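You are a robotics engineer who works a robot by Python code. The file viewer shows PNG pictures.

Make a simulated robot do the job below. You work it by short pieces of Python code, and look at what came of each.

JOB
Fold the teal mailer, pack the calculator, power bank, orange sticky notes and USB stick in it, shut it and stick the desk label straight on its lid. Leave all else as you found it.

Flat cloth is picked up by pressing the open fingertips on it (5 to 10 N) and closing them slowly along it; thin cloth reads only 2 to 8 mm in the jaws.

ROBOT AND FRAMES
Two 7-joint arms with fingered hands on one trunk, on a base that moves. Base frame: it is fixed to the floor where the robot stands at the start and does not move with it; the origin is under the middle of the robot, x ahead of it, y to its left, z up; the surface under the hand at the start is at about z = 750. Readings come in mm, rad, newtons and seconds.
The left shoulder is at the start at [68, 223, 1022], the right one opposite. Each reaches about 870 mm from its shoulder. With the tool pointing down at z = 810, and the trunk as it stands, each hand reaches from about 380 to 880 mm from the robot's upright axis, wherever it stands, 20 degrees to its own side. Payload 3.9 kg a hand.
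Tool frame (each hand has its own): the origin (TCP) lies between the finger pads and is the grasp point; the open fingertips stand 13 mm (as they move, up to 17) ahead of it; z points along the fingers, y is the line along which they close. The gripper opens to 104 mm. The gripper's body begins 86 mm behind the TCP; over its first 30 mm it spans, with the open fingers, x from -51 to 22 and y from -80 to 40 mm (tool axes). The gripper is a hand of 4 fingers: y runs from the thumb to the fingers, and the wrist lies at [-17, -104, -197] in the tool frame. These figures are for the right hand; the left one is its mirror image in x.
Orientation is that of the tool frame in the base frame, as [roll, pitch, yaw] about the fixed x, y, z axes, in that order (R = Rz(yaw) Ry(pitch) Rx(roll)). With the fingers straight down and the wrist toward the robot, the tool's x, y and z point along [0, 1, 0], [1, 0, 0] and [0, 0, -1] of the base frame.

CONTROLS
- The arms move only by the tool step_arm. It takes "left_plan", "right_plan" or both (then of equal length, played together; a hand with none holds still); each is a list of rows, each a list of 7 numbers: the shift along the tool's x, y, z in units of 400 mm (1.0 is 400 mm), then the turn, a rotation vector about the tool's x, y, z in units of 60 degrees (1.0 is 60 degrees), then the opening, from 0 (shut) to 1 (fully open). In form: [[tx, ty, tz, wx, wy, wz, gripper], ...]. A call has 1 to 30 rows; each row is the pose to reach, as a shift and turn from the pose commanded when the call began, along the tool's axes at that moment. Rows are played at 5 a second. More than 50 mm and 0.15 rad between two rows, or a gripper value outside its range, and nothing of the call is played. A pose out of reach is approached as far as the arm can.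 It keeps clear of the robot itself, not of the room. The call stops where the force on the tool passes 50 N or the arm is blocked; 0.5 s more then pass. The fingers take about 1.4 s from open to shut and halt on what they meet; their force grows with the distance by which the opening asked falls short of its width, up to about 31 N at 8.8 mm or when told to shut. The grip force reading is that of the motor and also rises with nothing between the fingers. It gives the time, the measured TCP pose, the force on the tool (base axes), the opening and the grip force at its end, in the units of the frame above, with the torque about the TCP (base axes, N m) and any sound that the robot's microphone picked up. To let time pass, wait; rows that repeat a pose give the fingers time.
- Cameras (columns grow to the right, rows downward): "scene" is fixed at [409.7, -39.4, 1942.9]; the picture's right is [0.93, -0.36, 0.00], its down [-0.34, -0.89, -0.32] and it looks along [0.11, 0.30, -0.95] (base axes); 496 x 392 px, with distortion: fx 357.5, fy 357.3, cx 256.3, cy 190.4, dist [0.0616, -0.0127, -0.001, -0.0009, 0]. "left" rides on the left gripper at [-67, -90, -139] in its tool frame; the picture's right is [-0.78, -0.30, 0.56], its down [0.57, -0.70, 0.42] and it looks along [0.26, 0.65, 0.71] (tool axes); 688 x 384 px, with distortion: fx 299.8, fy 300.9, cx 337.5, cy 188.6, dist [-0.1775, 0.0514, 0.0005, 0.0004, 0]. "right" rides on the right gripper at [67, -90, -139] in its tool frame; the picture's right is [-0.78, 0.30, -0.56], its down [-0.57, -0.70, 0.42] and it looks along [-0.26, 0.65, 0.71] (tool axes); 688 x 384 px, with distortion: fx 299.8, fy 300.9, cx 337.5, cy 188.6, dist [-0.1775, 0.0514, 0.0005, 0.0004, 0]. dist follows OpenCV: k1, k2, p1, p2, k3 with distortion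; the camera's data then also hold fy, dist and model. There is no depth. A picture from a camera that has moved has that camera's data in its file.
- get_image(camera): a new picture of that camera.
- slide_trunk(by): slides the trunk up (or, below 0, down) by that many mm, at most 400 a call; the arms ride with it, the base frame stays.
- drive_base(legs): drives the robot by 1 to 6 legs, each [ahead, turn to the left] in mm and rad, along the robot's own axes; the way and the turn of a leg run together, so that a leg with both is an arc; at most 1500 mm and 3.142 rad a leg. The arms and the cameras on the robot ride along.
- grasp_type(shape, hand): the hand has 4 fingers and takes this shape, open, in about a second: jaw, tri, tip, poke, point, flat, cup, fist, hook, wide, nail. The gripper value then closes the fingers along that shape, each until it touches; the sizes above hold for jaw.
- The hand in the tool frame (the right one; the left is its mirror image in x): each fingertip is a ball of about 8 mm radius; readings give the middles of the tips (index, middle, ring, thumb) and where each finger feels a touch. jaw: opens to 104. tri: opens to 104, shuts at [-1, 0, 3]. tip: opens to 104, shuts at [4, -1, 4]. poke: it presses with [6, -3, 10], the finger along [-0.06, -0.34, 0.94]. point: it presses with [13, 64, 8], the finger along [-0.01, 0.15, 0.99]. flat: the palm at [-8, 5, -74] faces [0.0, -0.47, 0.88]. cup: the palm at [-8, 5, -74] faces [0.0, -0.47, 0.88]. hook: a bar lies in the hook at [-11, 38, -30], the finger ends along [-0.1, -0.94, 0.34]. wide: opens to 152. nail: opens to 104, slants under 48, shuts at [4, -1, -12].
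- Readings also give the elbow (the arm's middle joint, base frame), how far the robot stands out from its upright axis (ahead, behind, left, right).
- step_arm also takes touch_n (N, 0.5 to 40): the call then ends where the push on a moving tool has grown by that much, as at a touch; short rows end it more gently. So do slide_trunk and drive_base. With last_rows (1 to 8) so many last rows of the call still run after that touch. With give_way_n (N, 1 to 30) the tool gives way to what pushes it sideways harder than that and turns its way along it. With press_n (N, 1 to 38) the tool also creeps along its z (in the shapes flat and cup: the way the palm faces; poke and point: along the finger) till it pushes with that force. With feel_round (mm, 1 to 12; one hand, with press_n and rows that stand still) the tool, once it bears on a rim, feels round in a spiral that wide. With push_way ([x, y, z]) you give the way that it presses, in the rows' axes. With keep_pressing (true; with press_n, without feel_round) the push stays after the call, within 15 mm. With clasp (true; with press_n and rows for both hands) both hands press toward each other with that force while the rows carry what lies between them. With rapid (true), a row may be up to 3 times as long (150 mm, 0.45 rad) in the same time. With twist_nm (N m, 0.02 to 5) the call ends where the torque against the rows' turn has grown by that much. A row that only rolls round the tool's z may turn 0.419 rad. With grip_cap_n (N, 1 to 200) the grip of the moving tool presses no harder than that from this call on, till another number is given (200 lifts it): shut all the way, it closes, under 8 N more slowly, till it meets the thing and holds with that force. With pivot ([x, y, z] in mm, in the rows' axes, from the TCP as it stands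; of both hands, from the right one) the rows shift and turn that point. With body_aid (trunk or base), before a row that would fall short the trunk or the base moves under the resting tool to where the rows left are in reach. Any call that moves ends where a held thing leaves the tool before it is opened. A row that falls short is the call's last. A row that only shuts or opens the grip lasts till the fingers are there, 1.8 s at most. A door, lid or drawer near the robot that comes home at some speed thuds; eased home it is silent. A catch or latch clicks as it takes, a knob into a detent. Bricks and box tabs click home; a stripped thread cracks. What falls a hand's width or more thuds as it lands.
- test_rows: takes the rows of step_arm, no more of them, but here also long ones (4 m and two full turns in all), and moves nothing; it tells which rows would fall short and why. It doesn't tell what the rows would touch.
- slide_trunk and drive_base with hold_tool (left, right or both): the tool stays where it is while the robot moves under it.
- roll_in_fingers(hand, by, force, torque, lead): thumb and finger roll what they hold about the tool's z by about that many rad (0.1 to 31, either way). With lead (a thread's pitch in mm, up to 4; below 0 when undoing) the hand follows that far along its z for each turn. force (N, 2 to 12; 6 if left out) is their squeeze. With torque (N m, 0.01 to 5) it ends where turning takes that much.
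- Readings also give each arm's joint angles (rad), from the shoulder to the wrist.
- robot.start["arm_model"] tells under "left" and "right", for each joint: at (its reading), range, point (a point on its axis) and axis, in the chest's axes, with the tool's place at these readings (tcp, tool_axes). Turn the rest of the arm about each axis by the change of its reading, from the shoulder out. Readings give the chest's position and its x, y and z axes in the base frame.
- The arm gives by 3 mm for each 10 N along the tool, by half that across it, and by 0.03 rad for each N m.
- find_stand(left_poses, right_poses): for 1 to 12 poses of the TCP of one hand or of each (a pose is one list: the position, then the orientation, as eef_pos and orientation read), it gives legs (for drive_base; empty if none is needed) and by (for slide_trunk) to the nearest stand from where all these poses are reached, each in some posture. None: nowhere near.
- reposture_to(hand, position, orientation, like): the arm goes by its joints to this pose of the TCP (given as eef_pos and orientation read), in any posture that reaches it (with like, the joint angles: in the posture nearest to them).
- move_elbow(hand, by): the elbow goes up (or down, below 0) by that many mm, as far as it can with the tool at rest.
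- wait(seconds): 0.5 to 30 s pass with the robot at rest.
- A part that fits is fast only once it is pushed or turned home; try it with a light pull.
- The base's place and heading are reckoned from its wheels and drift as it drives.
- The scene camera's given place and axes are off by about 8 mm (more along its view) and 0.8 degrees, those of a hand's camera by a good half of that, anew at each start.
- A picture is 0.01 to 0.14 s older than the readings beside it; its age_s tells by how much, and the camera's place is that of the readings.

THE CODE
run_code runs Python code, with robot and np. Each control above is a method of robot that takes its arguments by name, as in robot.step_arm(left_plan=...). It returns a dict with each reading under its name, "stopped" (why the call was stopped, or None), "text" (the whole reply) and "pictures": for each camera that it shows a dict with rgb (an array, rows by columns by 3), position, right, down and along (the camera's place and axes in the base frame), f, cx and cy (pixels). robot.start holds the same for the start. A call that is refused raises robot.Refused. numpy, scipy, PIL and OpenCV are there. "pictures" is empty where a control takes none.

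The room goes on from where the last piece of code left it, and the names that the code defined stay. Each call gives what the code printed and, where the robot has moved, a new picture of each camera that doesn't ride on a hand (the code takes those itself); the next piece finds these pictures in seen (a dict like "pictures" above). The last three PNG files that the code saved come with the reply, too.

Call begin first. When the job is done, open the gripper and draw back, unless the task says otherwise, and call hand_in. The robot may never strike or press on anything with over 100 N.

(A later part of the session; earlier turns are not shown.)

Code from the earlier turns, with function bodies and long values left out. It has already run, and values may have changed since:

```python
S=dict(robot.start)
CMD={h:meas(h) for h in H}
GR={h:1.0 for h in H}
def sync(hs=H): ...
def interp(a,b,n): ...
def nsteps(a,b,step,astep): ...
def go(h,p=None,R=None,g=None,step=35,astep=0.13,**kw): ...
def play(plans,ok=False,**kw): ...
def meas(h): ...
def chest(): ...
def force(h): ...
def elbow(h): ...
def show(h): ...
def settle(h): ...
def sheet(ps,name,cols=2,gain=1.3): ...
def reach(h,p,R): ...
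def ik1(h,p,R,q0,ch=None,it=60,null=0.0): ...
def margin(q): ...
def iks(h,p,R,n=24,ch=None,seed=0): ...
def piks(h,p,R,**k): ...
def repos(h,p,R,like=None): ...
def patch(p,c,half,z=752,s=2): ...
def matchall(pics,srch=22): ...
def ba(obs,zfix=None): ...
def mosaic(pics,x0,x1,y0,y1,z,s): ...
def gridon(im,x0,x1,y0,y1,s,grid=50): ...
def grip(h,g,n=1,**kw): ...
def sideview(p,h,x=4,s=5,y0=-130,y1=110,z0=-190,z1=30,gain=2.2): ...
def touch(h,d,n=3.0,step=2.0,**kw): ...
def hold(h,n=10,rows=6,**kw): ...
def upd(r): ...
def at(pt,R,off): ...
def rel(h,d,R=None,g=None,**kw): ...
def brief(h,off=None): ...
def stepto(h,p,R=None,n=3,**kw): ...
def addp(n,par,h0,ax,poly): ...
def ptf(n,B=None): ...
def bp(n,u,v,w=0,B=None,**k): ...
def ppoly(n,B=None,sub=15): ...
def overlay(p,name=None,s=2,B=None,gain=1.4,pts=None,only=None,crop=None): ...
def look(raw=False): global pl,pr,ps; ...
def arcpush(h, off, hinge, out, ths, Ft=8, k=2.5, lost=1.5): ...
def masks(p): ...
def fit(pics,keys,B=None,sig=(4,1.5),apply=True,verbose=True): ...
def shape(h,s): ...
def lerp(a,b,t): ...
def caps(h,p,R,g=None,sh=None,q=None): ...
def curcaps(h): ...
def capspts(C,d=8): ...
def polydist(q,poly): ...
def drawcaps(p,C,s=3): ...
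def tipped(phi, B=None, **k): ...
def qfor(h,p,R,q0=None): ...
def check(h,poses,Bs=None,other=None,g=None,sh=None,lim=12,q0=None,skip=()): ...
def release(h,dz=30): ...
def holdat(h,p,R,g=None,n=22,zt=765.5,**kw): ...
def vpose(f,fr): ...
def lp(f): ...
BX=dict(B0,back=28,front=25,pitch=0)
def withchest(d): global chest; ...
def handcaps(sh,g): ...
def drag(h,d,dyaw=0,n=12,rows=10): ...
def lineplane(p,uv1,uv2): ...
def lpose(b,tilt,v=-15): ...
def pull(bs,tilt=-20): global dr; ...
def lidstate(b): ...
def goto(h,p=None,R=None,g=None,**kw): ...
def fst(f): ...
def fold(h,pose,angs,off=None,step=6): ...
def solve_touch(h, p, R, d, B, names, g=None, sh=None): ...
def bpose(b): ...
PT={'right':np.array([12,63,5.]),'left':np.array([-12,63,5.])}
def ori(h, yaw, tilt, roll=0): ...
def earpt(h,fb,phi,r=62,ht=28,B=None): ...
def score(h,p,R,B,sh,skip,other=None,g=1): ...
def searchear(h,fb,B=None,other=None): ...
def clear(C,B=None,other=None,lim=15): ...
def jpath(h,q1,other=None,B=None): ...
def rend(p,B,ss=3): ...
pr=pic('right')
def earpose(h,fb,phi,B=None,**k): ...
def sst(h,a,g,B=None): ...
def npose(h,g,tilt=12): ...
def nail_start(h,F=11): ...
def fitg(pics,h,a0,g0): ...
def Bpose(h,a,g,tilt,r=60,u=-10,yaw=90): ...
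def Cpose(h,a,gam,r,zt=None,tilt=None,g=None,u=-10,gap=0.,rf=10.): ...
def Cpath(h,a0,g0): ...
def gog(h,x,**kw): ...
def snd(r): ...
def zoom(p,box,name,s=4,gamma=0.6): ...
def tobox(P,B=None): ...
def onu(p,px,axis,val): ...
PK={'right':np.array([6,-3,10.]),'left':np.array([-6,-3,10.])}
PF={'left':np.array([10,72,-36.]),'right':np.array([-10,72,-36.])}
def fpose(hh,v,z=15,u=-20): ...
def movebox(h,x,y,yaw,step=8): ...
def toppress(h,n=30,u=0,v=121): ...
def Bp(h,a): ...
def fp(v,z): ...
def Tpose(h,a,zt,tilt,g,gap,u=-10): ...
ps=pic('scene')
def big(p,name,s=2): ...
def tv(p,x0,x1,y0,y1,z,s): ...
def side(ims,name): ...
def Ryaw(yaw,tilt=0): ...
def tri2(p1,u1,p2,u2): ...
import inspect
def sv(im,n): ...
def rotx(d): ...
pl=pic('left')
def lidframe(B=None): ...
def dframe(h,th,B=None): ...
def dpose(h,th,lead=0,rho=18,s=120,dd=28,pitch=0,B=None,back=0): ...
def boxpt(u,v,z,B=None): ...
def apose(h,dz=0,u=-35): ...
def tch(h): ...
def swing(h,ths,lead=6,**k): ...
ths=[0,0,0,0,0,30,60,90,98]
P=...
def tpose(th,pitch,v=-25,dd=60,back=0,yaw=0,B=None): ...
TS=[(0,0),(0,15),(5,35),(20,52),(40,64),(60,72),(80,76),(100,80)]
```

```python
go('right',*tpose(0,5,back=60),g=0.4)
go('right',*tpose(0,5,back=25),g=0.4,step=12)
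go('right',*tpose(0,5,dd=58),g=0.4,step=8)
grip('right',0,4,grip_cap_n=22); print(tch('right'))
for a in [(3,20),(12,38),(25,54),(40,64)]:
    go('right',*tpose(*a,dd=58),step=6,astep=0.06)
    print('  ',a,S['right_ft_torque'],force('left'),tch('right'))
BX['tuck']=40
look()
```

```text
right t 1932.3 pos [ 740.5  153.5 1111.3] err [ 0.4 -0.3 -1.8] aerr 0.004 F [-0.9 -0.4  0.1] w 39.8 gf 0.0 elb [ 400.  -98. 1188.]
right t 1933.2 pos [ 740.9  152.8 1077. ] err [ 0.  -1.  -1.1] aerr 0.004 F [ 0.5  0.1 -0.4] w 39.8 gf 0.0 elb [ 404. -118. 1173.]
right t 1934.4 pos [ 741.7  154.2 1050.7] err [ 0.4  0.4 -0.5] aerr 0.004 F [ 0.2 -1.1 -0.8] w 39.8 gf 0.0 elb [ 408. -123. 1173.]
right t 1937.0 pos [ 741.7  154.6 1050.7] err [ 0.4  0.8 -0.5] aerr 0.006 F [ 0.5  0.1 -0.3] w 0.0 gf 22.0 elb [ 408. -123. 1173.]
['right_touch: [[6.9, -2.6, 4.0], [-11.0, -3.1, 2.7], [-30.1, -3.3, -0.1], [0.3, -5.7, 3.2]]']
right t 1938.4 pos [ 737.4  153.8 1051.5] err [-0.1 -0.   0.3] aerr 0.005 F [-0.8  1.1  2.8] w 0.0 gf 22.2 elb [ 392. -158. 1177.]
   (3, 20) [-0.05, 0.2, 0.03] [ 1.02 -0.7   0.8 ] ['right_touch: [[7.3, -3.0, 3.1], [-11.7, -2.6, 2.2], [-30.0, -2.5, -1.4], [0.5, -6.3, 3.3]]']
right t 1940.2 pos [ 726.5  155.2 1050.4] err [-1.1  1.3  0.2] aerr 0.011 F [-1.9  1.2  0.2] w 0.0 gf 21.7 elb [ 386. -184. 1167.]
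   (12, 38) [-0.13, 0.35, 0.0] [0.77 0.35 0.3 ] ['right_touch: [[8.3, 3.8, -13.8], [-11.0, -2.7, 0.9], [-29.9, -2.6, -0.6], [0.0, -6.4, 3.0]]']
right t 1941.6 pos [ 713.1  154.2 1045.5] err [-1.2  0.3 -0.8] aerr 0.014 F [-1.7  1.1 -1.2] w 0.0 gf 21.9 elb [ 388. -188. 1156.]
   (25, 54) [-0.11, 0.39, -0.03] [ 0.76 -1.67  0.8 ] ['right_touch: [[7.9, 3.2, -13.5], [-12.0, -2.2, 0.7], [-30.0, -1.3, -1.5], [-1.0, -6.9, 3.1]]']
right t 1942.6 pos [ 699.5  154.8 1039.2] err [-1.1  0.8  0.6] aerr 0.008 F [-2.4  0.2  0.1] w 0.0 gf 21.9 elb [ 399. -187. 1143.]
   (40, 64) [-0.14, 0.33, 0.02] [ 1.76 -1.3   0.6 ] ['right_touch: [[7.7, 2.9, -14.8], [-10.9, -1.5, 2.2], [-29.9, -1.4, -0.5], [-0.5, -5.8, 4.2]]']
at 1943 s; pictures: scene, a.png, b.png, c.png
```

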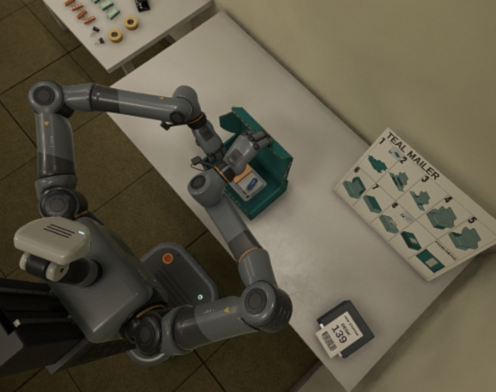

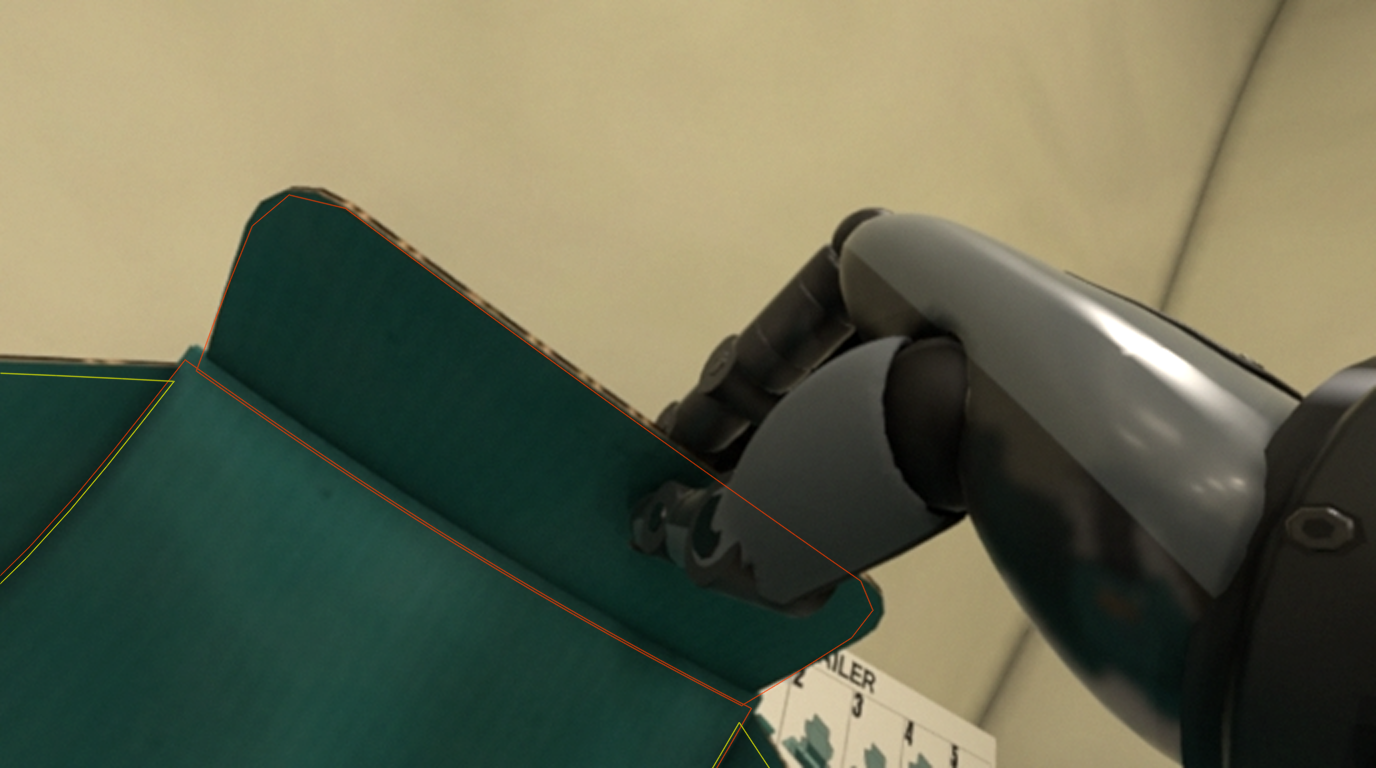

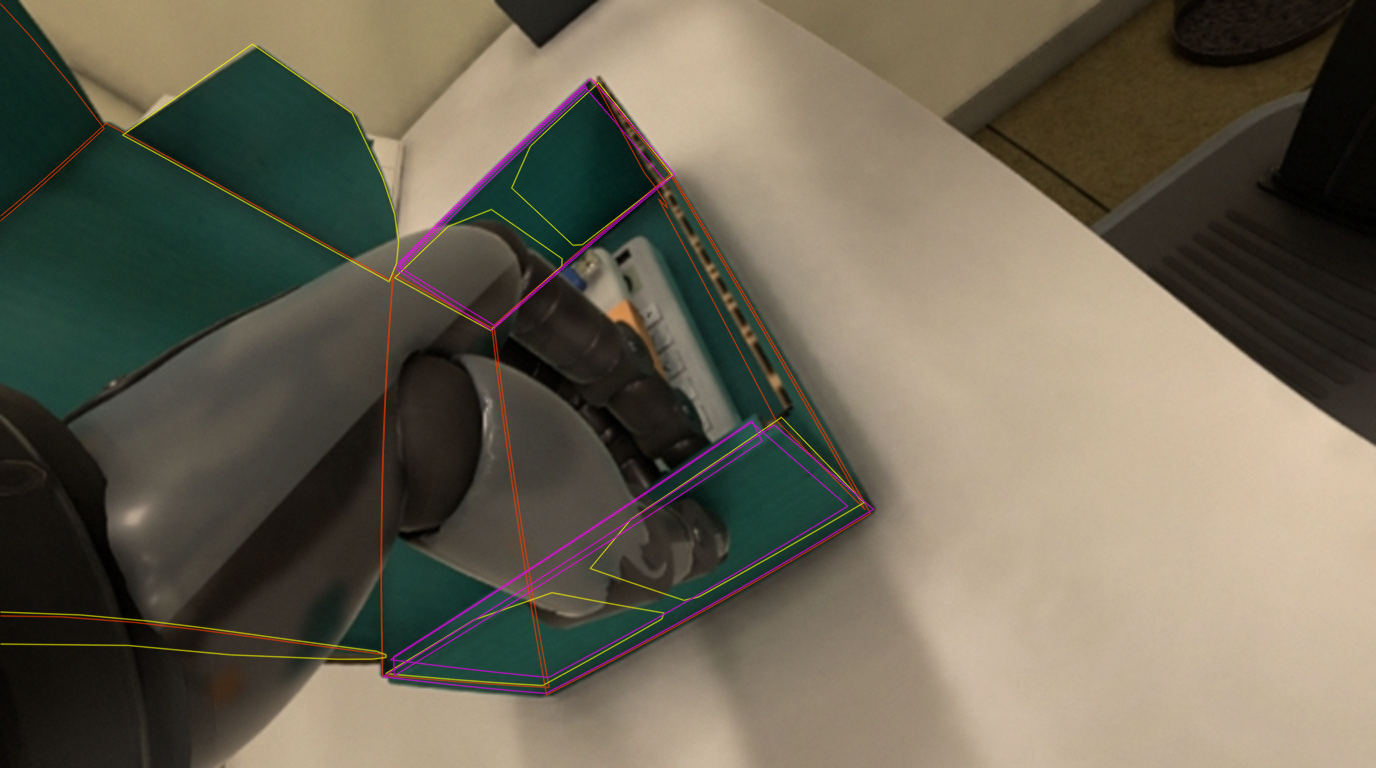

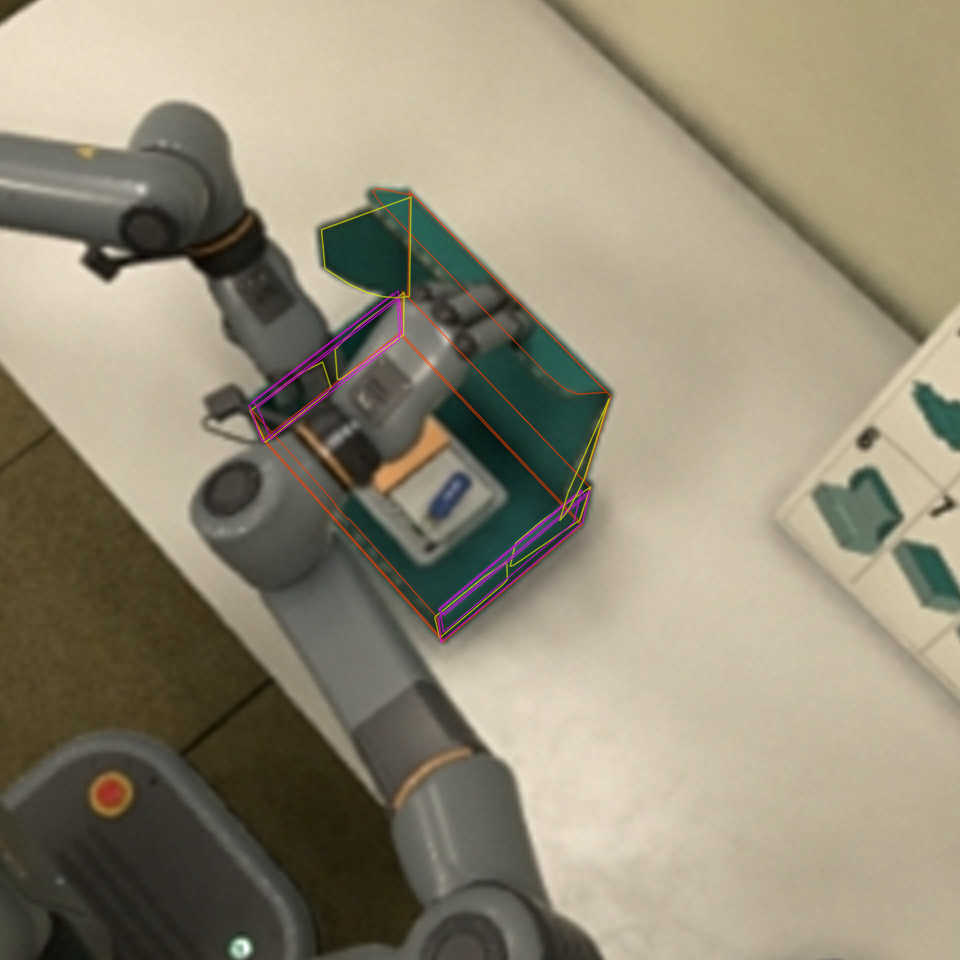

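```python
for a in [(55,74),(70,80),(85,84),(98,86)]:
    go('right',*tpose(*a,dd=58),step=6,astep=0.06)
    print('  ',a,S['right_ft_torque'],force('left'),tch('right'))
BX['tuck']=98
look(); fit([pl,pr,ps],['lid','tuck'],apply=False)
```

```text
right t 1943.6 pos [ 689.7  154.8 1029.1] err [0.2 0.6 1.5] aerr 0.011 F [-1.  -0.1  2.5] w 0.0 gf 22.0 elb [ 410. -180. 1130.]
   (55, 74) [-0.15, 0.17, 0.03] [ 2.47 -0.82 -0.2 ] ['right_touch: [[7.9, 1.5, -13.8], [-10.8, -1.7, 1.9], [-30.4, -1.6, -1.6], [-0.8, -6.3, 4.1]]']
right t 1944.8 pos [ 680.7  154.3 1017.1] err [-0.8  0.1  2.7] aerr 0.007 F [-0.7  1.2  4.3] w 0.0 gf 21.9 elb [ 419. -169. 1118.]
   (70, 80) [-0.13, 0.03, 0.04] [ 1.43 -1.6   0.4 ] ['right_touch: [[6.7, -1.7, 3.2], [-11.2, -1.5, 3.8], [-30.0, -1.3, -0.6], [-0.1, -4.8, 3.0]]']
right t 1945.8 pos [ 676.1  155.2 1001.5] err [-1.2  1.   1.8] aerr 0.006 F [-1.4  1.3  4.3] w 0.0 gf 21.9 elb [ 431. -154. 1107.]
   (85, 84) [-0.04, -0.13, -0.01] [ 1.04 -0.92 -0.5 ] ['right_touch: [[6.7, -1.5, 3.9], [-11.0, -1.5, 4.0], [-29.9, -2.1, 0.1], [2.1, -4.9, 1.6]]']
right t 1946.8 pos [675.9 153.8 989.5] err [-0.8 -0.4  3.1] aerr 0.008 F [-0.6  0.7  6.3] w 0.0 gf 21.8 elb [ 436. -153. 1098.]
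   (98, 86) [-0.02, -0.16, 0.02] [ 1.82 -1.43 -0.2 ] ['right_touch: [[7.6, -1.3, 4.7], [-10.7, -0.9, 5.1], [-30.8, -1.7, 0.8], [1.8, -5.4, 1.7]]']
{'lid': np.float64(2.1), 'tuck': np.float64(97.2)} sens [8.8 5.5]
at 1947 s; pictures: scene, a.png, b.png, c.png
```

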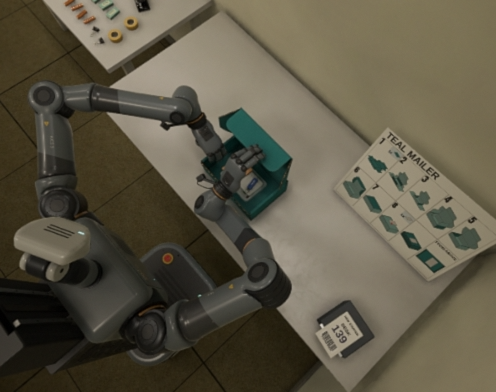

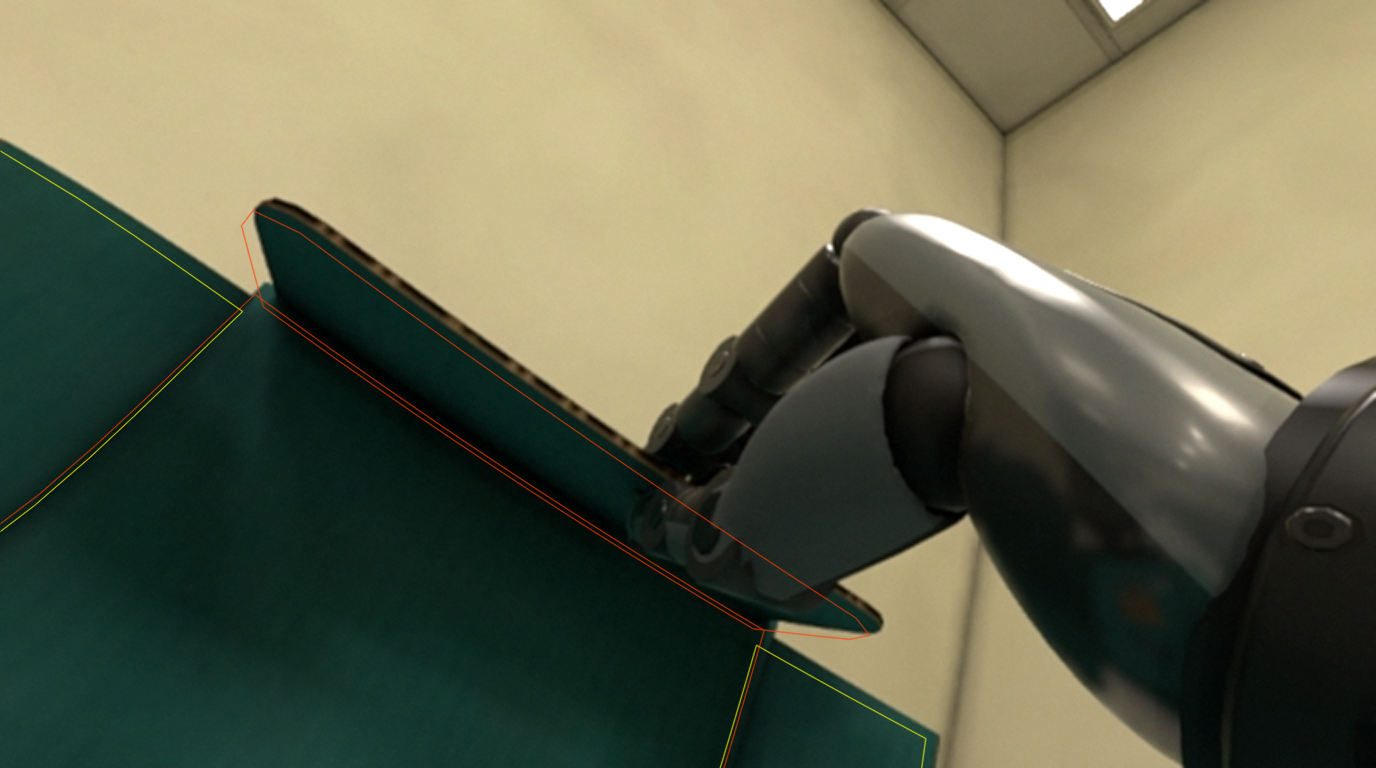

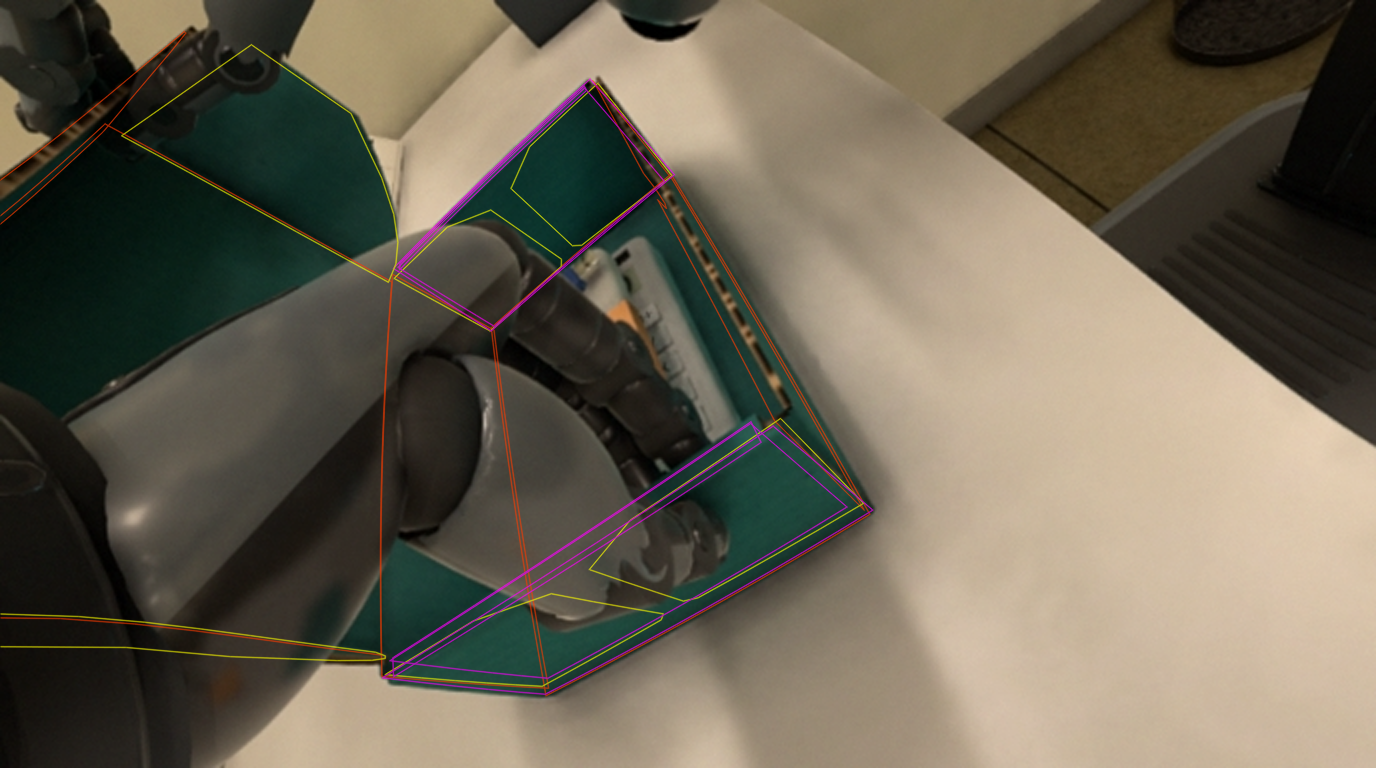

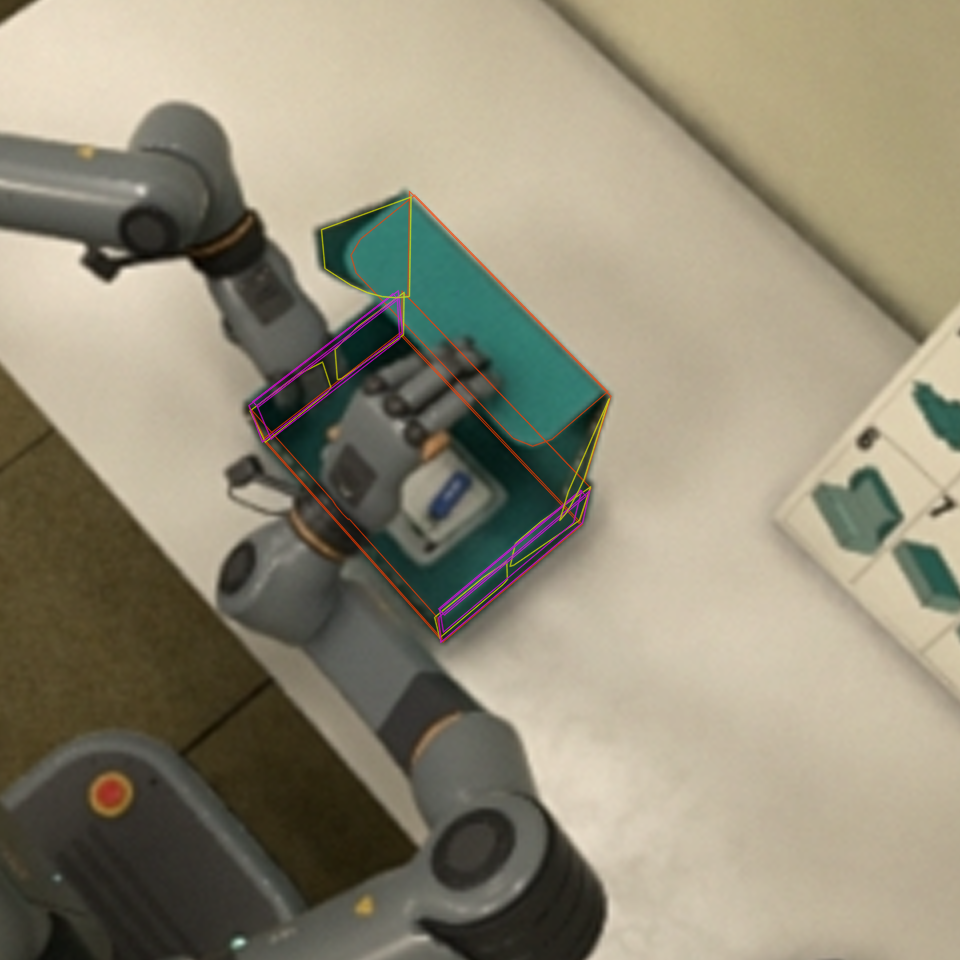

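```python
for a in [(85,78),(72,70),(63,63)]:
    go('right',*tpose(*a,dd=58),step=6,astep=0.08)
grip('right',0.35,3)
go('right',*tpose(63,60,dd=58,back=50),step=12)
go('right',np.array([600,40,1040.]),ori('right',25,45),step=30)
go('right',np.array([590,-70,960.]),ori('right',70,25),step=30)
grip('left',0.35,3)
go('left',*apose('left',70,-45),step=15)
go('left',np.array([590,428,960.]),ori('left',70,25))
shape('left','point'); shape('right','point')
BX['tuck']=62
look(); fit([pl,pr,ps],['x','y','yaw','lid','tuck','dustL','dustR']); look()
print(PT,PK,PF,S['left_fingertips'],S['right_fingertips'],GR)
```

```text
right t 1947.9 pos [ 676.5  155.8 1000.8] err [-0.8  1.6  0.8] aerr 0.008 F [-0.3  0.6  3.4] w 0.0 gf 21.6 elb [ 427. -168. 1112.]
right t 1948.9 pos [ 682.   155.5 1013. ] err [ 1.1  1.3 -0. ] aerr 0.004 F [0.5 0.6 2.7] w 0.0 gf 21.7 elb [ 411. -179. 1126.]
right t 1949.7 pos [ 684.6  155.5 1021.4] err [-0.5  1.3 -0.1] aerr 0.002 F [0.4 2.7 1. ] w 0.0 gf 22.5 elb [ 401. -186. 1138.]
right t 1951.6 pos [ 686.7  154.4 1021.3] err [ 1.5  0.2 -0.2] aerr 0.003 F [0.5 0.1 0.4] w 36.4 gf 0.0 elb [ 400. -189. 1134.]
right t 1953.0 pos [ 642.8  153.9 1049.6] err [-0.8 -0.5  0.1] aerr 0.005 F [-0.4 -0.2 -1.2] w 36.4 gf 0.0 elb [ 384. -202. 1156.]
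right t 1957.0 pos [ 597.7   39.6 1039.8] err [-2.3 -0.4 -0.2] aerr 0.005 F [ 0.5 -0.5  0.3] w 36.4 gf 0.1 elb [356.   1. 766.]
right t 1958.9 pos [592.  -69.6 960.2] err [2.  0.4 0.2] aerr 0.004 F [ 0.4 -0.5 -0.1] w 36.4 gf 0.0 elb [ 364. -179.  795.]
left t 1960.9 pos [595.9 299.6 824.5] err [0.3 0.4 0.5] aerr 0.005 F [0.3 0.2 0.4] w 33.5 gf 0.1 elb [ 328.  604. 1080.]
left t 1962.4 pos [596.8 302.5 895.1] err [-0.2  1.8  1.1] aerr 0.007 F [ 0.6  0.3 -0.3] w 33.5 gf 0.0 elb [ 323.  601. 1094.]
left t 1963.9 pos [590.7 428.5 960.4] err [0.7 0.5 0.4] aerr 0.005 F [0.3 0.6 0.1] w 33.5 gf 0.1 elb [ 198.  646. 1088.]
{'x': np.float64(641.7), 'y': np.float64(180.2), 'yaw': np.float64(0.2), 'lid': np.float64(0.4), 'tuck': np.float64(63.5), 'dustL': np.float64(59.7), 'dustR': np.float64(63.2)} sens [2.7 2.2 1.6 7.  3.3 0.7 0.3]
{'right': array([12., 63.,  5.]), 'left': array([-12.,  63.,   5.])} {'right': array([ 6., -3., 10.]), 'left': array([-6., -3., 10.])} {'left': array([ 10.,  72., -36.]), 'right': array([-10.,  72., -36.])} [[-12.7, 63.1, -0.3], [11.2, -6.7, -56.1], [30.3, -9.4, -61.2], [-19.2, 28.9, -26.1]] [[11.4, 59.4, 2.0], [-11.3, -7.6, -49.9], [-30.7, -10.5, -58.0], [21.4, 33.0, -26.7]] {'left': 1.0, 'right': 1.0}
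at 1967 s; pictures: scene, a.png, b.png, c.png
```

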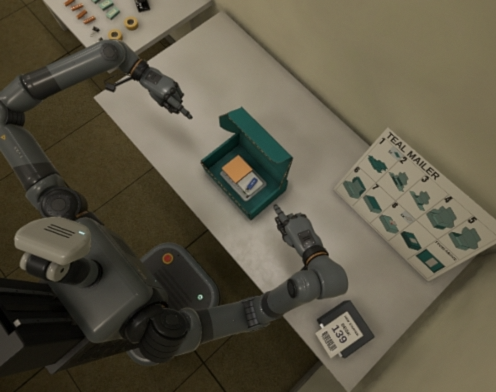

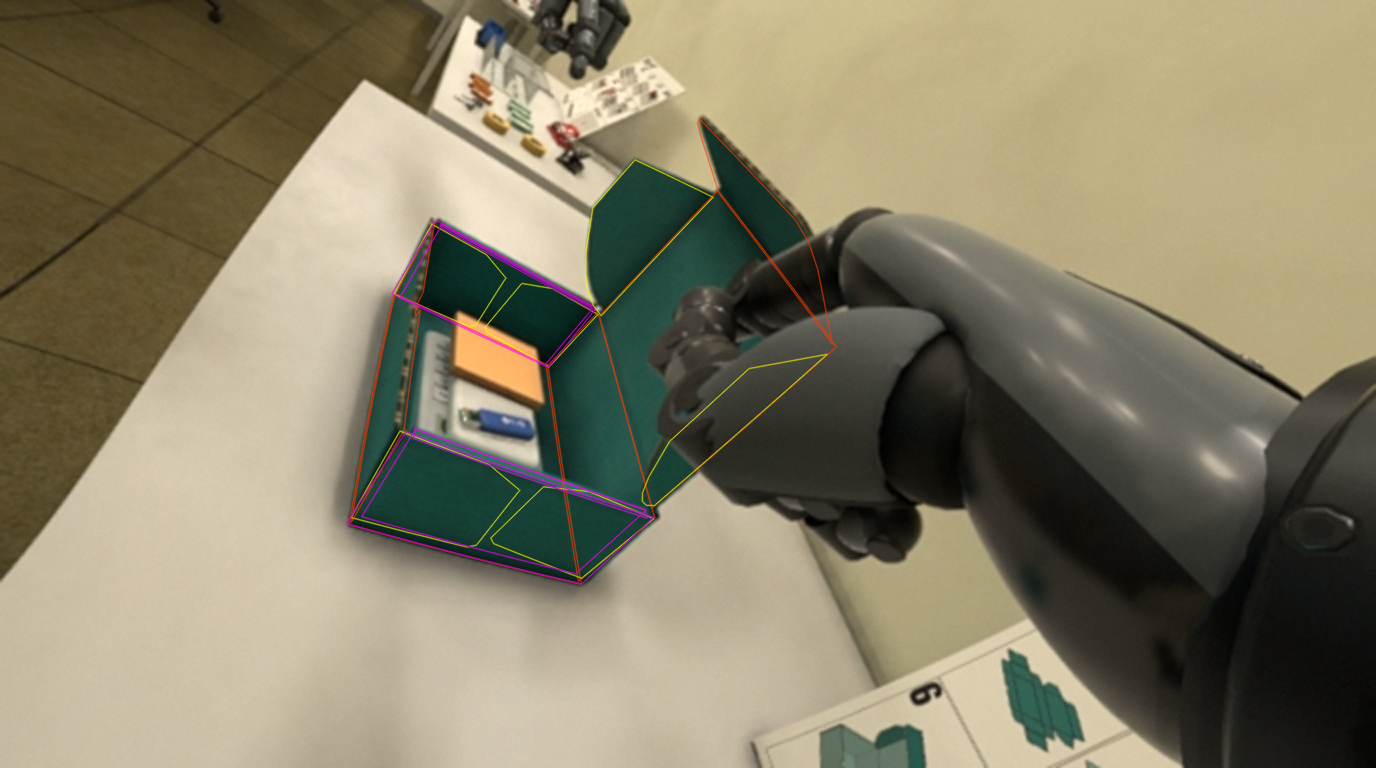

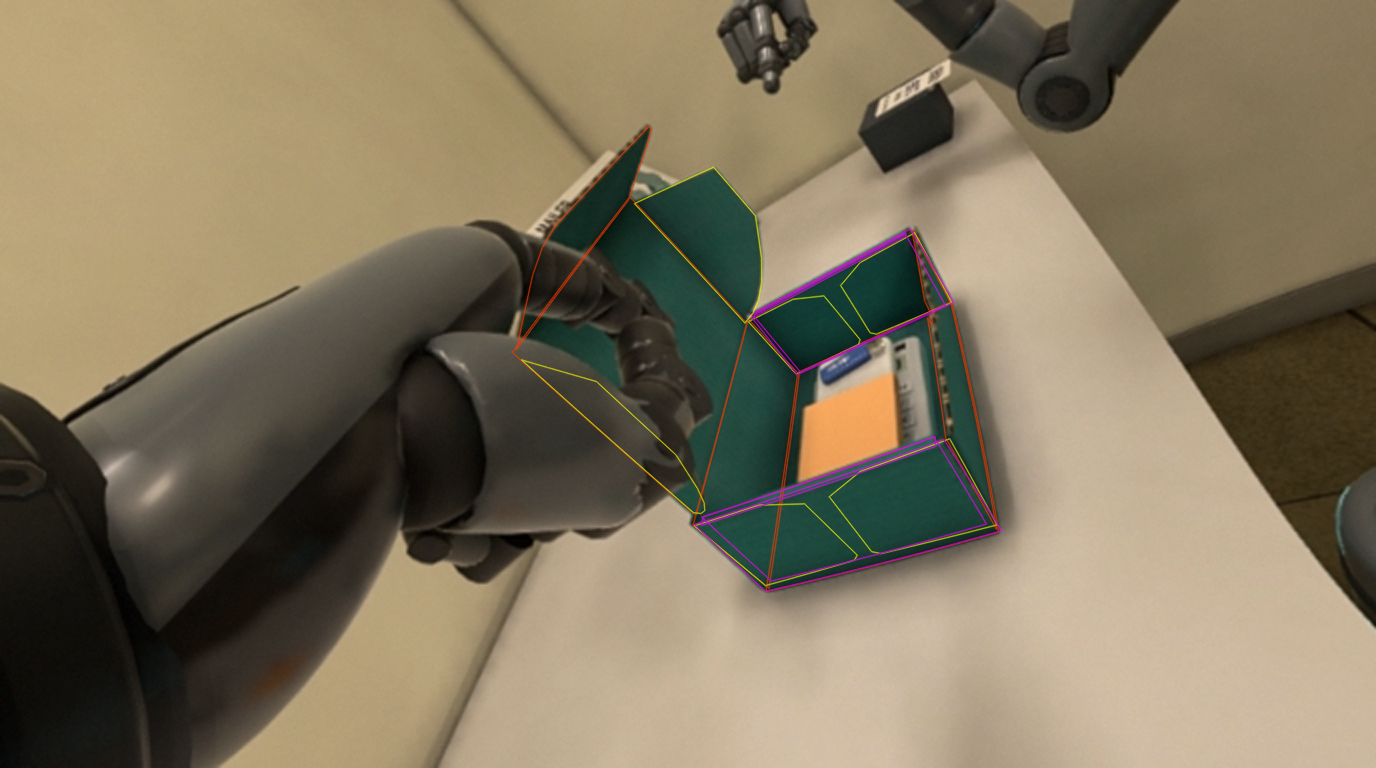

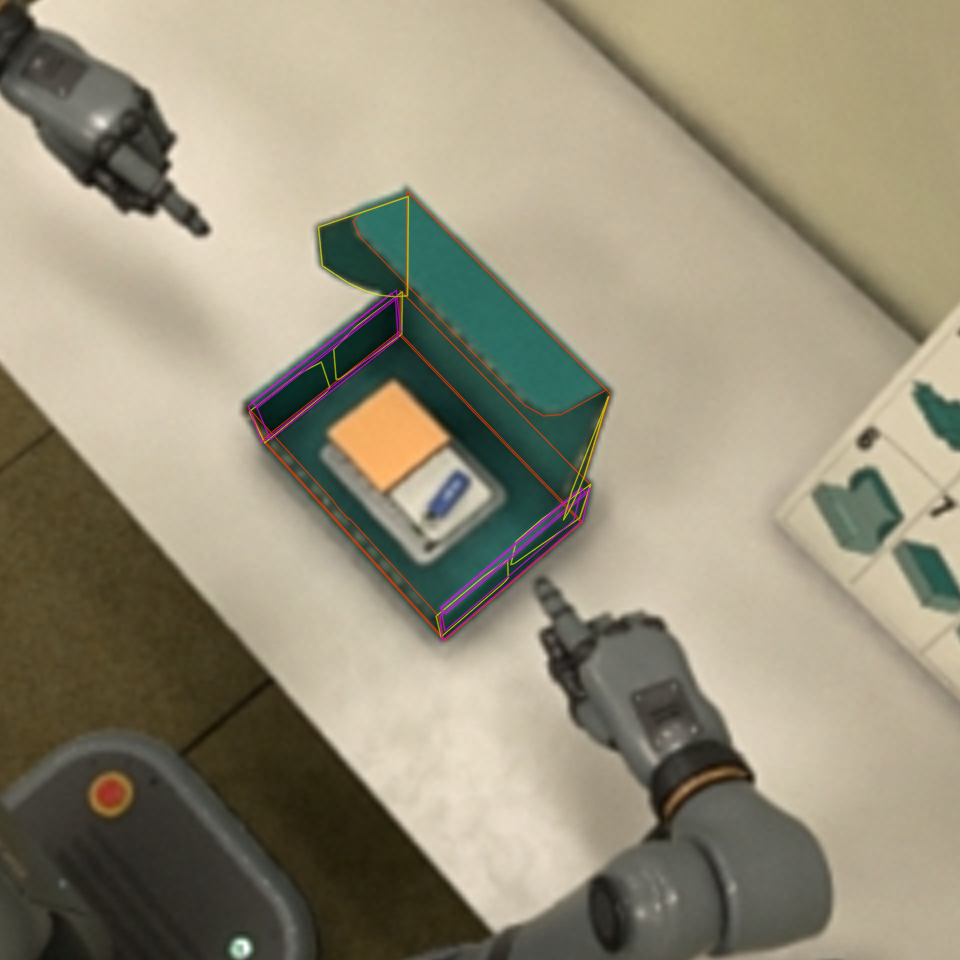

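```python
print(np.round(S['right_joint angles'],2),elbow('right'),S['stops so far'])
r=robot.move_elbow(hand='right',by=220); upd(r); print(r['stopped'],np.round(S['right_joint angles'],2),elbow('right'),meas('right')[0],CMD['right'][0])
print(S['left_fingertips'],S['right_fingertips'])
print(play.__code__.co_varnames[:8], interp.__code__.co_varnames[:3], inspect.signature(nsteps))
```

```text
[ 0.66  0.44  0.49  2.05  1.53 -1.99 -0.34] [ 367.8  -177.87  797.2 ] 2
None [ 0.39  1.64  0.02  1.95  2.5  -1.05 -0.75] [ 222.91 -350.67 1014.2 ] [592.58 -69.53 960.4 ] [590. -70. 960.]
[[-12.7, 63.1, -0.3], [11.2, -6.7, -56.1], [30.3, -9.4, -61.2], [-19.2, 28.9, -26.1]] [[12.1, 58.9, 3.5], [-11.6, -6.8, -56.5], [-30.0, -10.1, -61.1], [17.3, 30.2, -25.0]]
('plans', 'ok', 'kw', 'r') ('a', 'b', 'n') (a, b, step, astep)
at 1969 s; pictures: scene
```

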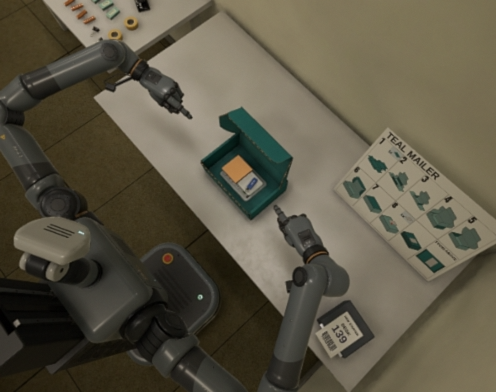

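```python
upd(robot.wait(seconds=0.6)); print(S['left_fingertips'][0],S['right_fingertips'][0])
TIP={h:np.array(S[h+'_fingertips'][0]) for h in ('left','right')}
def Rpush(h,inw=72,down=25,roll=0):
    sg=1 if h=='left' else -1; a=np.radians(inw); b=np.radians(down); yw=np.radians(BX['yaw'])
    z=np.array([np.cos(a)*np.cos(b),-sg*np.sin(a)*np.cos(b),-np.sin(b)]); y=np.array([np.sin(a),sg*np.cos(a),0])
    up=np.cross(y,z)*(-sg)
    c=np.radians(roll); y=np.cos(c)*y+np.sin(c)*up
    R=np.stack([np.cross(y,z),y,z],1)
    return np.array([[np.cos(yw),-np.sin(yw),0],[np.sin(yw),np.cos(yw),0],[0,0,1]])@R
def ppose(h,th,a,s=112,d=46,gap=0,R=None,B=None):
    B=dict(B or BX); B['lid']=a-B['back']
    O,es,dv,no=dframe(h,th,B)
    c=O+s*es+d*dv+(1.25+7.5+gap)*no
    return c-R@TIP[h],R
seq=[(60,86.4,25),(60,86.4,0),(94,86.4,0),(94,110,0),(94,130,0),(94,145,0)]
for inw,down,roll in [(72,25,0),(72,35,20)]:
  for h in ('left','right'):
    R=Rpush(h,inw,down,roll); print(h,inw,down,roll)
    p0,R0_=CMD[h]
    mid=interp((p0,R0_,1),(*ppose(h,60,86.4,gap=25,R=R),1),4) if False else None
    check(h,[ppose(h,t,a,gap=g,R=R) for t,a,g in seq],Bs=[dict(BX,dustL=t,dustR=t,lid=a-BX['back']) for t,a,g in seq],g=1,sh='point',lim=14)
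    piks(h,*ppose(h,94,145,R=R))
```

```text
[-12.7, 63.1, -0.3] [12.1, 58.9, 3.5]
left 72 25 0
0 [650. 332. 933.] ik 0 m 0.25 [(8, 'thumb1', 'dustL'), (9, 'thumb2', 'dustL')]
1 [637. 310. 934.] ik 0 m 0.17 [(-5, 'index2', 'dustL'), (-1, 'index1', 'dustL'), (2, 'thumb2', 'dustL'), (6, 'index0', 'dustL'), (11, 'thumb1', 'dustL')]
2 [626. 285. 935.] ik 0 m 0.10 [(-5, 'index2', 'dustL'), (3, 'index1', 'dustL'), (14, 'thumb2', 'dustL')]
3 [584. 285. 909.] ik 12 m 0.00 [(-5, 'index2', 'dustL'), (3, 'index1', 'dustL'), (10, 'thumb1', 'dustL'), (12, 'thumb2', 'dustL')]
4 [558. 285. 875.] ik 54 m 0.00 [(-5, 'index2', 'dustL'), (3, 'index1', 'dustL'), (13, 'thumb1', 'dustL')]
5 [548. 285. 845.] ik 46 m 0.00 [(-5, 'index2', 'dustL'), (3, 'index1', 'dustL'), (11, 'index2', 'innerL'), (11, 'index2', 'stripL'), (13, 'index2', 'sideL'), (13, 'middle1', 'sideL'), (14, 'middle1', 'stripL')]
[-0.45  2.19  0.01  2.33 -1.11 -0.41 -2.08] m 0.19 elb [ 203.  620. 1126.] wr [391. 428. 913.]
[-0.22  1.17  0.1   2.34 -2.    0.53 -1.78] m 0.17 elb [130. 645. 866.] wr [391. 428. 913.]
[ 0.7   1.89 -1.19  2.42 -0.92 -0.29 -2.55] m 0.09 elb [ 180.  656. 1059.] wr [391. 428. 913.]
right 72 25 0
0 [654.  24. 935.] ik 0 m 0.16 [(11, 'thumb1', 'dustR'), (12, 'thumb2', 'dustR')]
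1 [641.  46. 936.] ik 0 m 0.11 [(1, 'index2', 'dustR'), (2, 'thumb2', 'dustR'), (4, 'index1', 'dustR'), (7, 'thumb1', 'dustR'), (11, 'index0', 'dustR')]
2 [630.  71. 937.] ik 0 m 0.07 [(-1, 'index2', 'dustR'), (7, 'index1', 'dustR')]
3 [587.  71. 911.] ik 51 m 0.00 [(-1, 'index2', 'dustR'), (7, 'index1', 'dustR'), (11, 'thumb1', 'dustR'), (13, 'thumb2', 'dustR')]
4 [562.  71. 877.] ik 98 m 0.00 [(-1, 'index2', 'dustR'), (7, 'index1', 'dustR'), (14, 'thumb1', 'dustR')]
5 [551.  71. 847.] ik 87 m 0.00 [(-1, 'index2', 'dustR'), (7, 'index1', 'dustR'), (13, 'index2', 'innerR'), (13, 'index2', 'stripR'), (14, 'index2', 'sideR')]
[-0.1   0.97  0.03  2.41 -2.23  0.73 -1.67] m 0.11 elb [ 166. -308.  814.] wr [395. -74. 915.]
[ 1.34  1.78 -1.89  2.5  -0.67 -0.48 -2.84] m 0.01 elb [ 232. -342. 1056.] wr [395. -74. 915.]
left 72 35 20
0 [653. 348. 917.] ik 17 m 0.00 []
1 [641. 326. 918.] ik 60 m 0.00 [(-4, 'index2', 'dustL'), (-1, 'index1', 'dustL'), (4, 'thumb2', 'dustL'), (7, 'index0', 'dustL'), (10, 'thumb1', 'dustL')]
2 [630. 301. 919.] ik 91 m 0.00 [(-5, 'index2', 'dustL'), (4, 'index1', 'dustL')]
3 [587. 301. 893.] ik 1195 m 0.00 [(-5, 'index2', 'dustL'), (4, 'index1', 'dustL')]
4 [562. 301. 859.] ik 962 m 0.00 [(-5, 'index2', 'dustL'), (3, 'index1', 'dustL')]
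5 [551. 300. 829.] ik 47 m 0.00 [(-4, 'index2', 'dustL'), (3, 'index1', 'dustL'), (10, 'index2', 'innerL'), (10, 'index2', 'stripL'), (11, 'thumb1', 'sideL'), (11, 'thumb1', 'stripL'), (12, 'index2', 'sideL')]
[-0.25  1.51 -0.04  2.24 -1.57  0.11 -2.43] m 0.27 elb [143. 667. 955.] wr [404. 453. 900.]
right 72 35 20
0 [657.  10. 921.] ik 24 m 0.00 []
1 [644.  32. 922.] ik 55 m 0.00 [(0, 'index2', 'dustR'), (3, 'index1', 'dustR'), (4, 'thumb2', 'dustR'), (8, 'thumb1', 'dustR'), (10, 'index0', 'dustR')]
2 [633.  57. 923.] ik 63 m 0.00 [(-2, 'index2', 'dustR'), (7, 'index1', 'dustR')]
3 [591.  56. 897.] ik 195 m 0.00 [(-2, 'index2', 'dustR'), (6, 'index1', 'dustR')]
4 [565.  56. 863.] ik 114 m 0.00 [(-2, 'index2', 'dustR'), (6, 'index1', 'dustR')]
5 [555.  56. 833.] ik 57 m 0.00 [(-2, 'index2', 'dustR'), (6, 'index1', 'dustR'), (14, 'index2', 'innerR'), (14, 'index2', 'stripR')]
[-0.1   1.29 -0.04  2.33 -2.1   0.4  -1.96] m 0.18 elb [ 174. -346.  895.] wr [409. -97. 903.]
[ 1.24  1.81 -1.75  2.39 -1.02 -0.35 -2.86] m 0.13 elb [ 225. -343. 1055.] wr [409. -97. 903.]
[-0.09  1.42 -0.42  2.48 -0.11 -0.36  2.2 ] m 0.03 elb [ 175. -353.  920.] wr [409. -97. 903.]
at 1970 s; pictures: scene
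```

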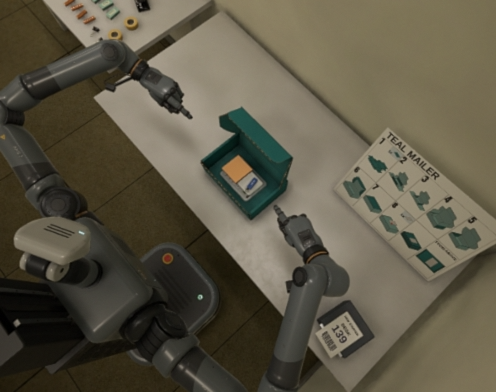

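```python
def rotv(ax,deg):
    ax=np.array(ax,float); ax/=np.linalg.norm(ax); a=np.radians(deg); K=np.array([[0,-ax[2],ax[1]],[ax[2],0,-ax[0]],[-ax[1],ax[0],0]])
    return np.eye(3)+np.sin(a)*K+(1-np.cos(a))*K@K
def cpose(h,th,a,g=0.5,s=120,d=40,gap=0,yaw=35,lean=15,frac=0.5,up=0,B=None):
    B=dict(B or BX); B['lid']=a-B['back']; sg=1 if h=='left' else -1
    O,es,dv,no=dframe(h,th,B); ey=lidframe(B)[2]
    R=rotv(ey,-(a-90)*frac)@rotv([1,0,0],-sg*lean)@ori(h,yaw,0)
    c=O+(s+up)*es+d*dv+(1.25+7+gap)*no
    return c-R@np.array([0,-(8+52*g),3.]),R
seq=[(60,86.4,8,70),(60,86.4,8,0),(60,86.4,0,0),(94,86.4,0,0),(94,110,0,0),(94,130,0,0),(94,143,0,0)]
for dx in [0,-70]:
  withchest(np.array([dx,0,0.]))
  for h in ('left','right'):
    print(h,dx)
    check(h,[cpose(h,t,a,gap=g,up=u) for t,a,g,u in seq],Bs=[dict(BX,dustL=t,dustR=t,lid=a-BX['back']) for t,a,g,u in seq],g=0.5,sh='jaw',lim=8 if dx==0 else -10)
withchest(np.zeros(3))
print(cpose('left',94,143)[1])
```

```text
left 0
0 [ 741.  311. 1030.] ik 0 m 0.81 []
1 [736. 310. 960.] ik 0 m 0.88 [(5, 'thumb2', 'dustL'), (8, 'thumb1', 'dustL')]
2 [732. 304. 960.] ik 0 m 0.86 [(-3, 'thumb2', 'dustL'), (0, 'thumb1', 'dustL')]
3 [722. 282. 961.] ik 0 m 0.80 [(-2, 'thumb2', 'dustL'), (-1, 'index2', 'lid'), (3, 'thumb1', 'dustL'), (5, 'index1', 'lid'), (6, 'index1', 'tuck'), (6, 'thumb0', 'tuck'), (8, 'index0', 'lid')]
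4 [674. 282. 943.] ik 0 m 0.40 [(-2, 'thumb2', 'dustL'), (1, 'index2', 'lid'), (2, 'thumb1', 'dustL'), (5, 'thumb0', 'tuck')]
5 [643. 282. 914.] ik 0 m 0.17 [(-2, 'thumb2', 'dustL'), (0, 'index2', 'lid'), (2, 'thumb1', 'dustL'), (5, 'thumb0', 'tuck')]
6 [629. 282. 890.] ik 0 m 0.11 [(-2, 'thumb2', 'dustL'), (-1, 'index2', 'lid'), (2, 'thumb1', 'dustL'), (5, 'thumb0', 'tuck'), (7, 'middle2', 'lid')]
right 0
0 [ 741.   50. 1030.] ik 0 m 0.77 []
1 [737.  50. 960.] ik 0 m 0.83 [(5, 'thumb2', 'dustR'), (8, 'thumb1', 'dustR')]
2 [733.  57. 960.] ik 0 m 0.81 [(-3, 'thumb2', 'dustR'), (0, 'thumb1', 'dustR')]
3 [723.  79. 961.] ik 0 m 0.77 [(-2, 'thumb2', 'dustR'), (-1, 'index2', 'lid'), (3, 'thumb1', 'dustR'), (5, 'index1', 'lid'), (6, 'index1', 'tuck'), (6, 'thumb0', 'tuck'), (8, 'index0', 'lid')]
4 [675.  79. 943.] ik 0 m 0.38 [(-2, 'thumb2', 'dustR'), (1, 'index2', 'lid'), (2, 'thumb1', 'dustR'), (5, 'thumb0', 'tuck')]
5 [643.  79. 914.] ik 0 m 0.16 [(-2, 'thumb2', 'dustR'), (0, 'index2', 'lid'), (2, 'thumb1', 'dustR'), (5, 'thumb0', 'tuck')]
6 [630.  79. 890.] ik 0 m 0.09 [(-2, 'thumb2', 'dustR'), (-1, 'index2', 'lid'), (2, 'thumb1', 'dustR'), (5, 'thumb0', 'tuck'), (7, 'middle2', 'lid')]
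left -70
0 [ 741.  311. 1030.] ik 0 m 0.83 []
1 [736. 310. 960.] ik 0 m 0.94 []
2 [732. 304. 960.] ik 0 m 0.91 []
3 [722. 282. 961.] ik 0 m 0.91 []
4 [674. 282. 943.] ik 0 m 0.70 []
5 [643. 282. 914.] ik 0 m 0.43 []
6 [629. 282. 890.] ik 0 m 0.34 []
right -70
0 [ 741.   50. 1030.] ik 0 m 0.73 []
1 [737.  50. 960.] ik 0 m 0.84 []
2 [733.  57. 960.] ik 0 m 0.84 []
3 [723.  79. 961.] ik 0 m 0.85 []
4 [675.  79. 943.] ik 0 m 0.68 []
5 [643.  79. 914.] ik 0 m 0.42 []
6 [630.  79. 890.] ik 0 m 0.34 []
[[ 0.61  0.67  0.43]
 [ 0.79 -0.55 -0.26]
 [ 0.07  0.5  -0.86]]
at 1970 s; pictures: none, as the robot has not moved
```

```python
r=robot.drive_base(legs=[[-80,0]],hold_tool='both'); upd(r); print(r['stopped']); sync()
print(chest()[0],elbow('left'),elbow('right'))
shape('left','jaw'); shape('right','jaw')
def go2(PL,PR,gl=None,gr=None,step=25,astep=0.11,**kw):
    A={'left':(*CMD['left'],GR['left']),'right':(*CMD['right'],GR['right'])}
    Bq={'left':(PL[0],PL[1],GR['left'] if gl is None else gl),'right':(PR[0],PR[1],GR['right'] if gr is None else gr)}
    n=max(nsteps(A[h],Bq[h],step,astep) for h in A)
    return play({h:interp(A[h],Bq[h],n) for h in A},**kw)
def mid(h):
    sg=1 if h=='left' else -1
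    return boxpt(40,sg*235,1020),cpose(h,60,86.4)[1]
for h in ('left','right'):
    check(h,[mid(h),cpose(h,60,86.4,gap=25,up=80),cpose(h,60,86.4,gap=10,up=60)],g=0.6,sh='jaw')
go2(mid('left'),mid('right'),0.6,0.6)
look(); fit([pl,pr,ps],['x','y','yaw','lid','tuck','dustL','dustR'],apply=False)
```

```text
None
[  3.03 152.6  977.7 ] [ 199.09  629.01 1077.8 ] [ 219.68 -326.19  971.8 ]
0 [ 681.  415. 1020.] ik 0 m 0.70 []
1 [ 750.  325. 1039.] ik 0 m 0.69 []
2 [ 741.  312. 1020.] ik 0 m 0.76 []
0 [ 682.  -55. 1020.] ik 0 m 0.68 []
1 [ 751.   36. 1039.] ik 0 m 0.67 []
2 [ 742.   49. 1020.] ik 0 m 0.72 []
left t 1976.4 pos [ 682.2  414.1 1021.2] err [ 1.3 -1.2  1.2] aerr 0.004 F [0.4 0.1 1. ] w 75.1 gf 1.6 elb [ 268.  568. 1118.]
right t 1976.4 pos [ 682.2  -55.2 1020.5] err [-0.2 -0.5  0.5] aerr 0.005 F [ 0.5 -0.2 -0.1] w 61.0 gf 0.0 elb [ 308. -255. 1030.]
{'x': np.float64(642.0), 'y': np.float64(179.9), 'yaw': np.float64(0.2), 'lid': np.float64(0.4), 'tuck': np.float64(61.7), 'dustL': np.float64(62.1), 'dustR': np.float64(64.6)} sens [ 5.3  3.3  2.4 12.4  2.5  1.   0.9]
at 1977 s; pictures: scene, a.png, b.png, c.png
```

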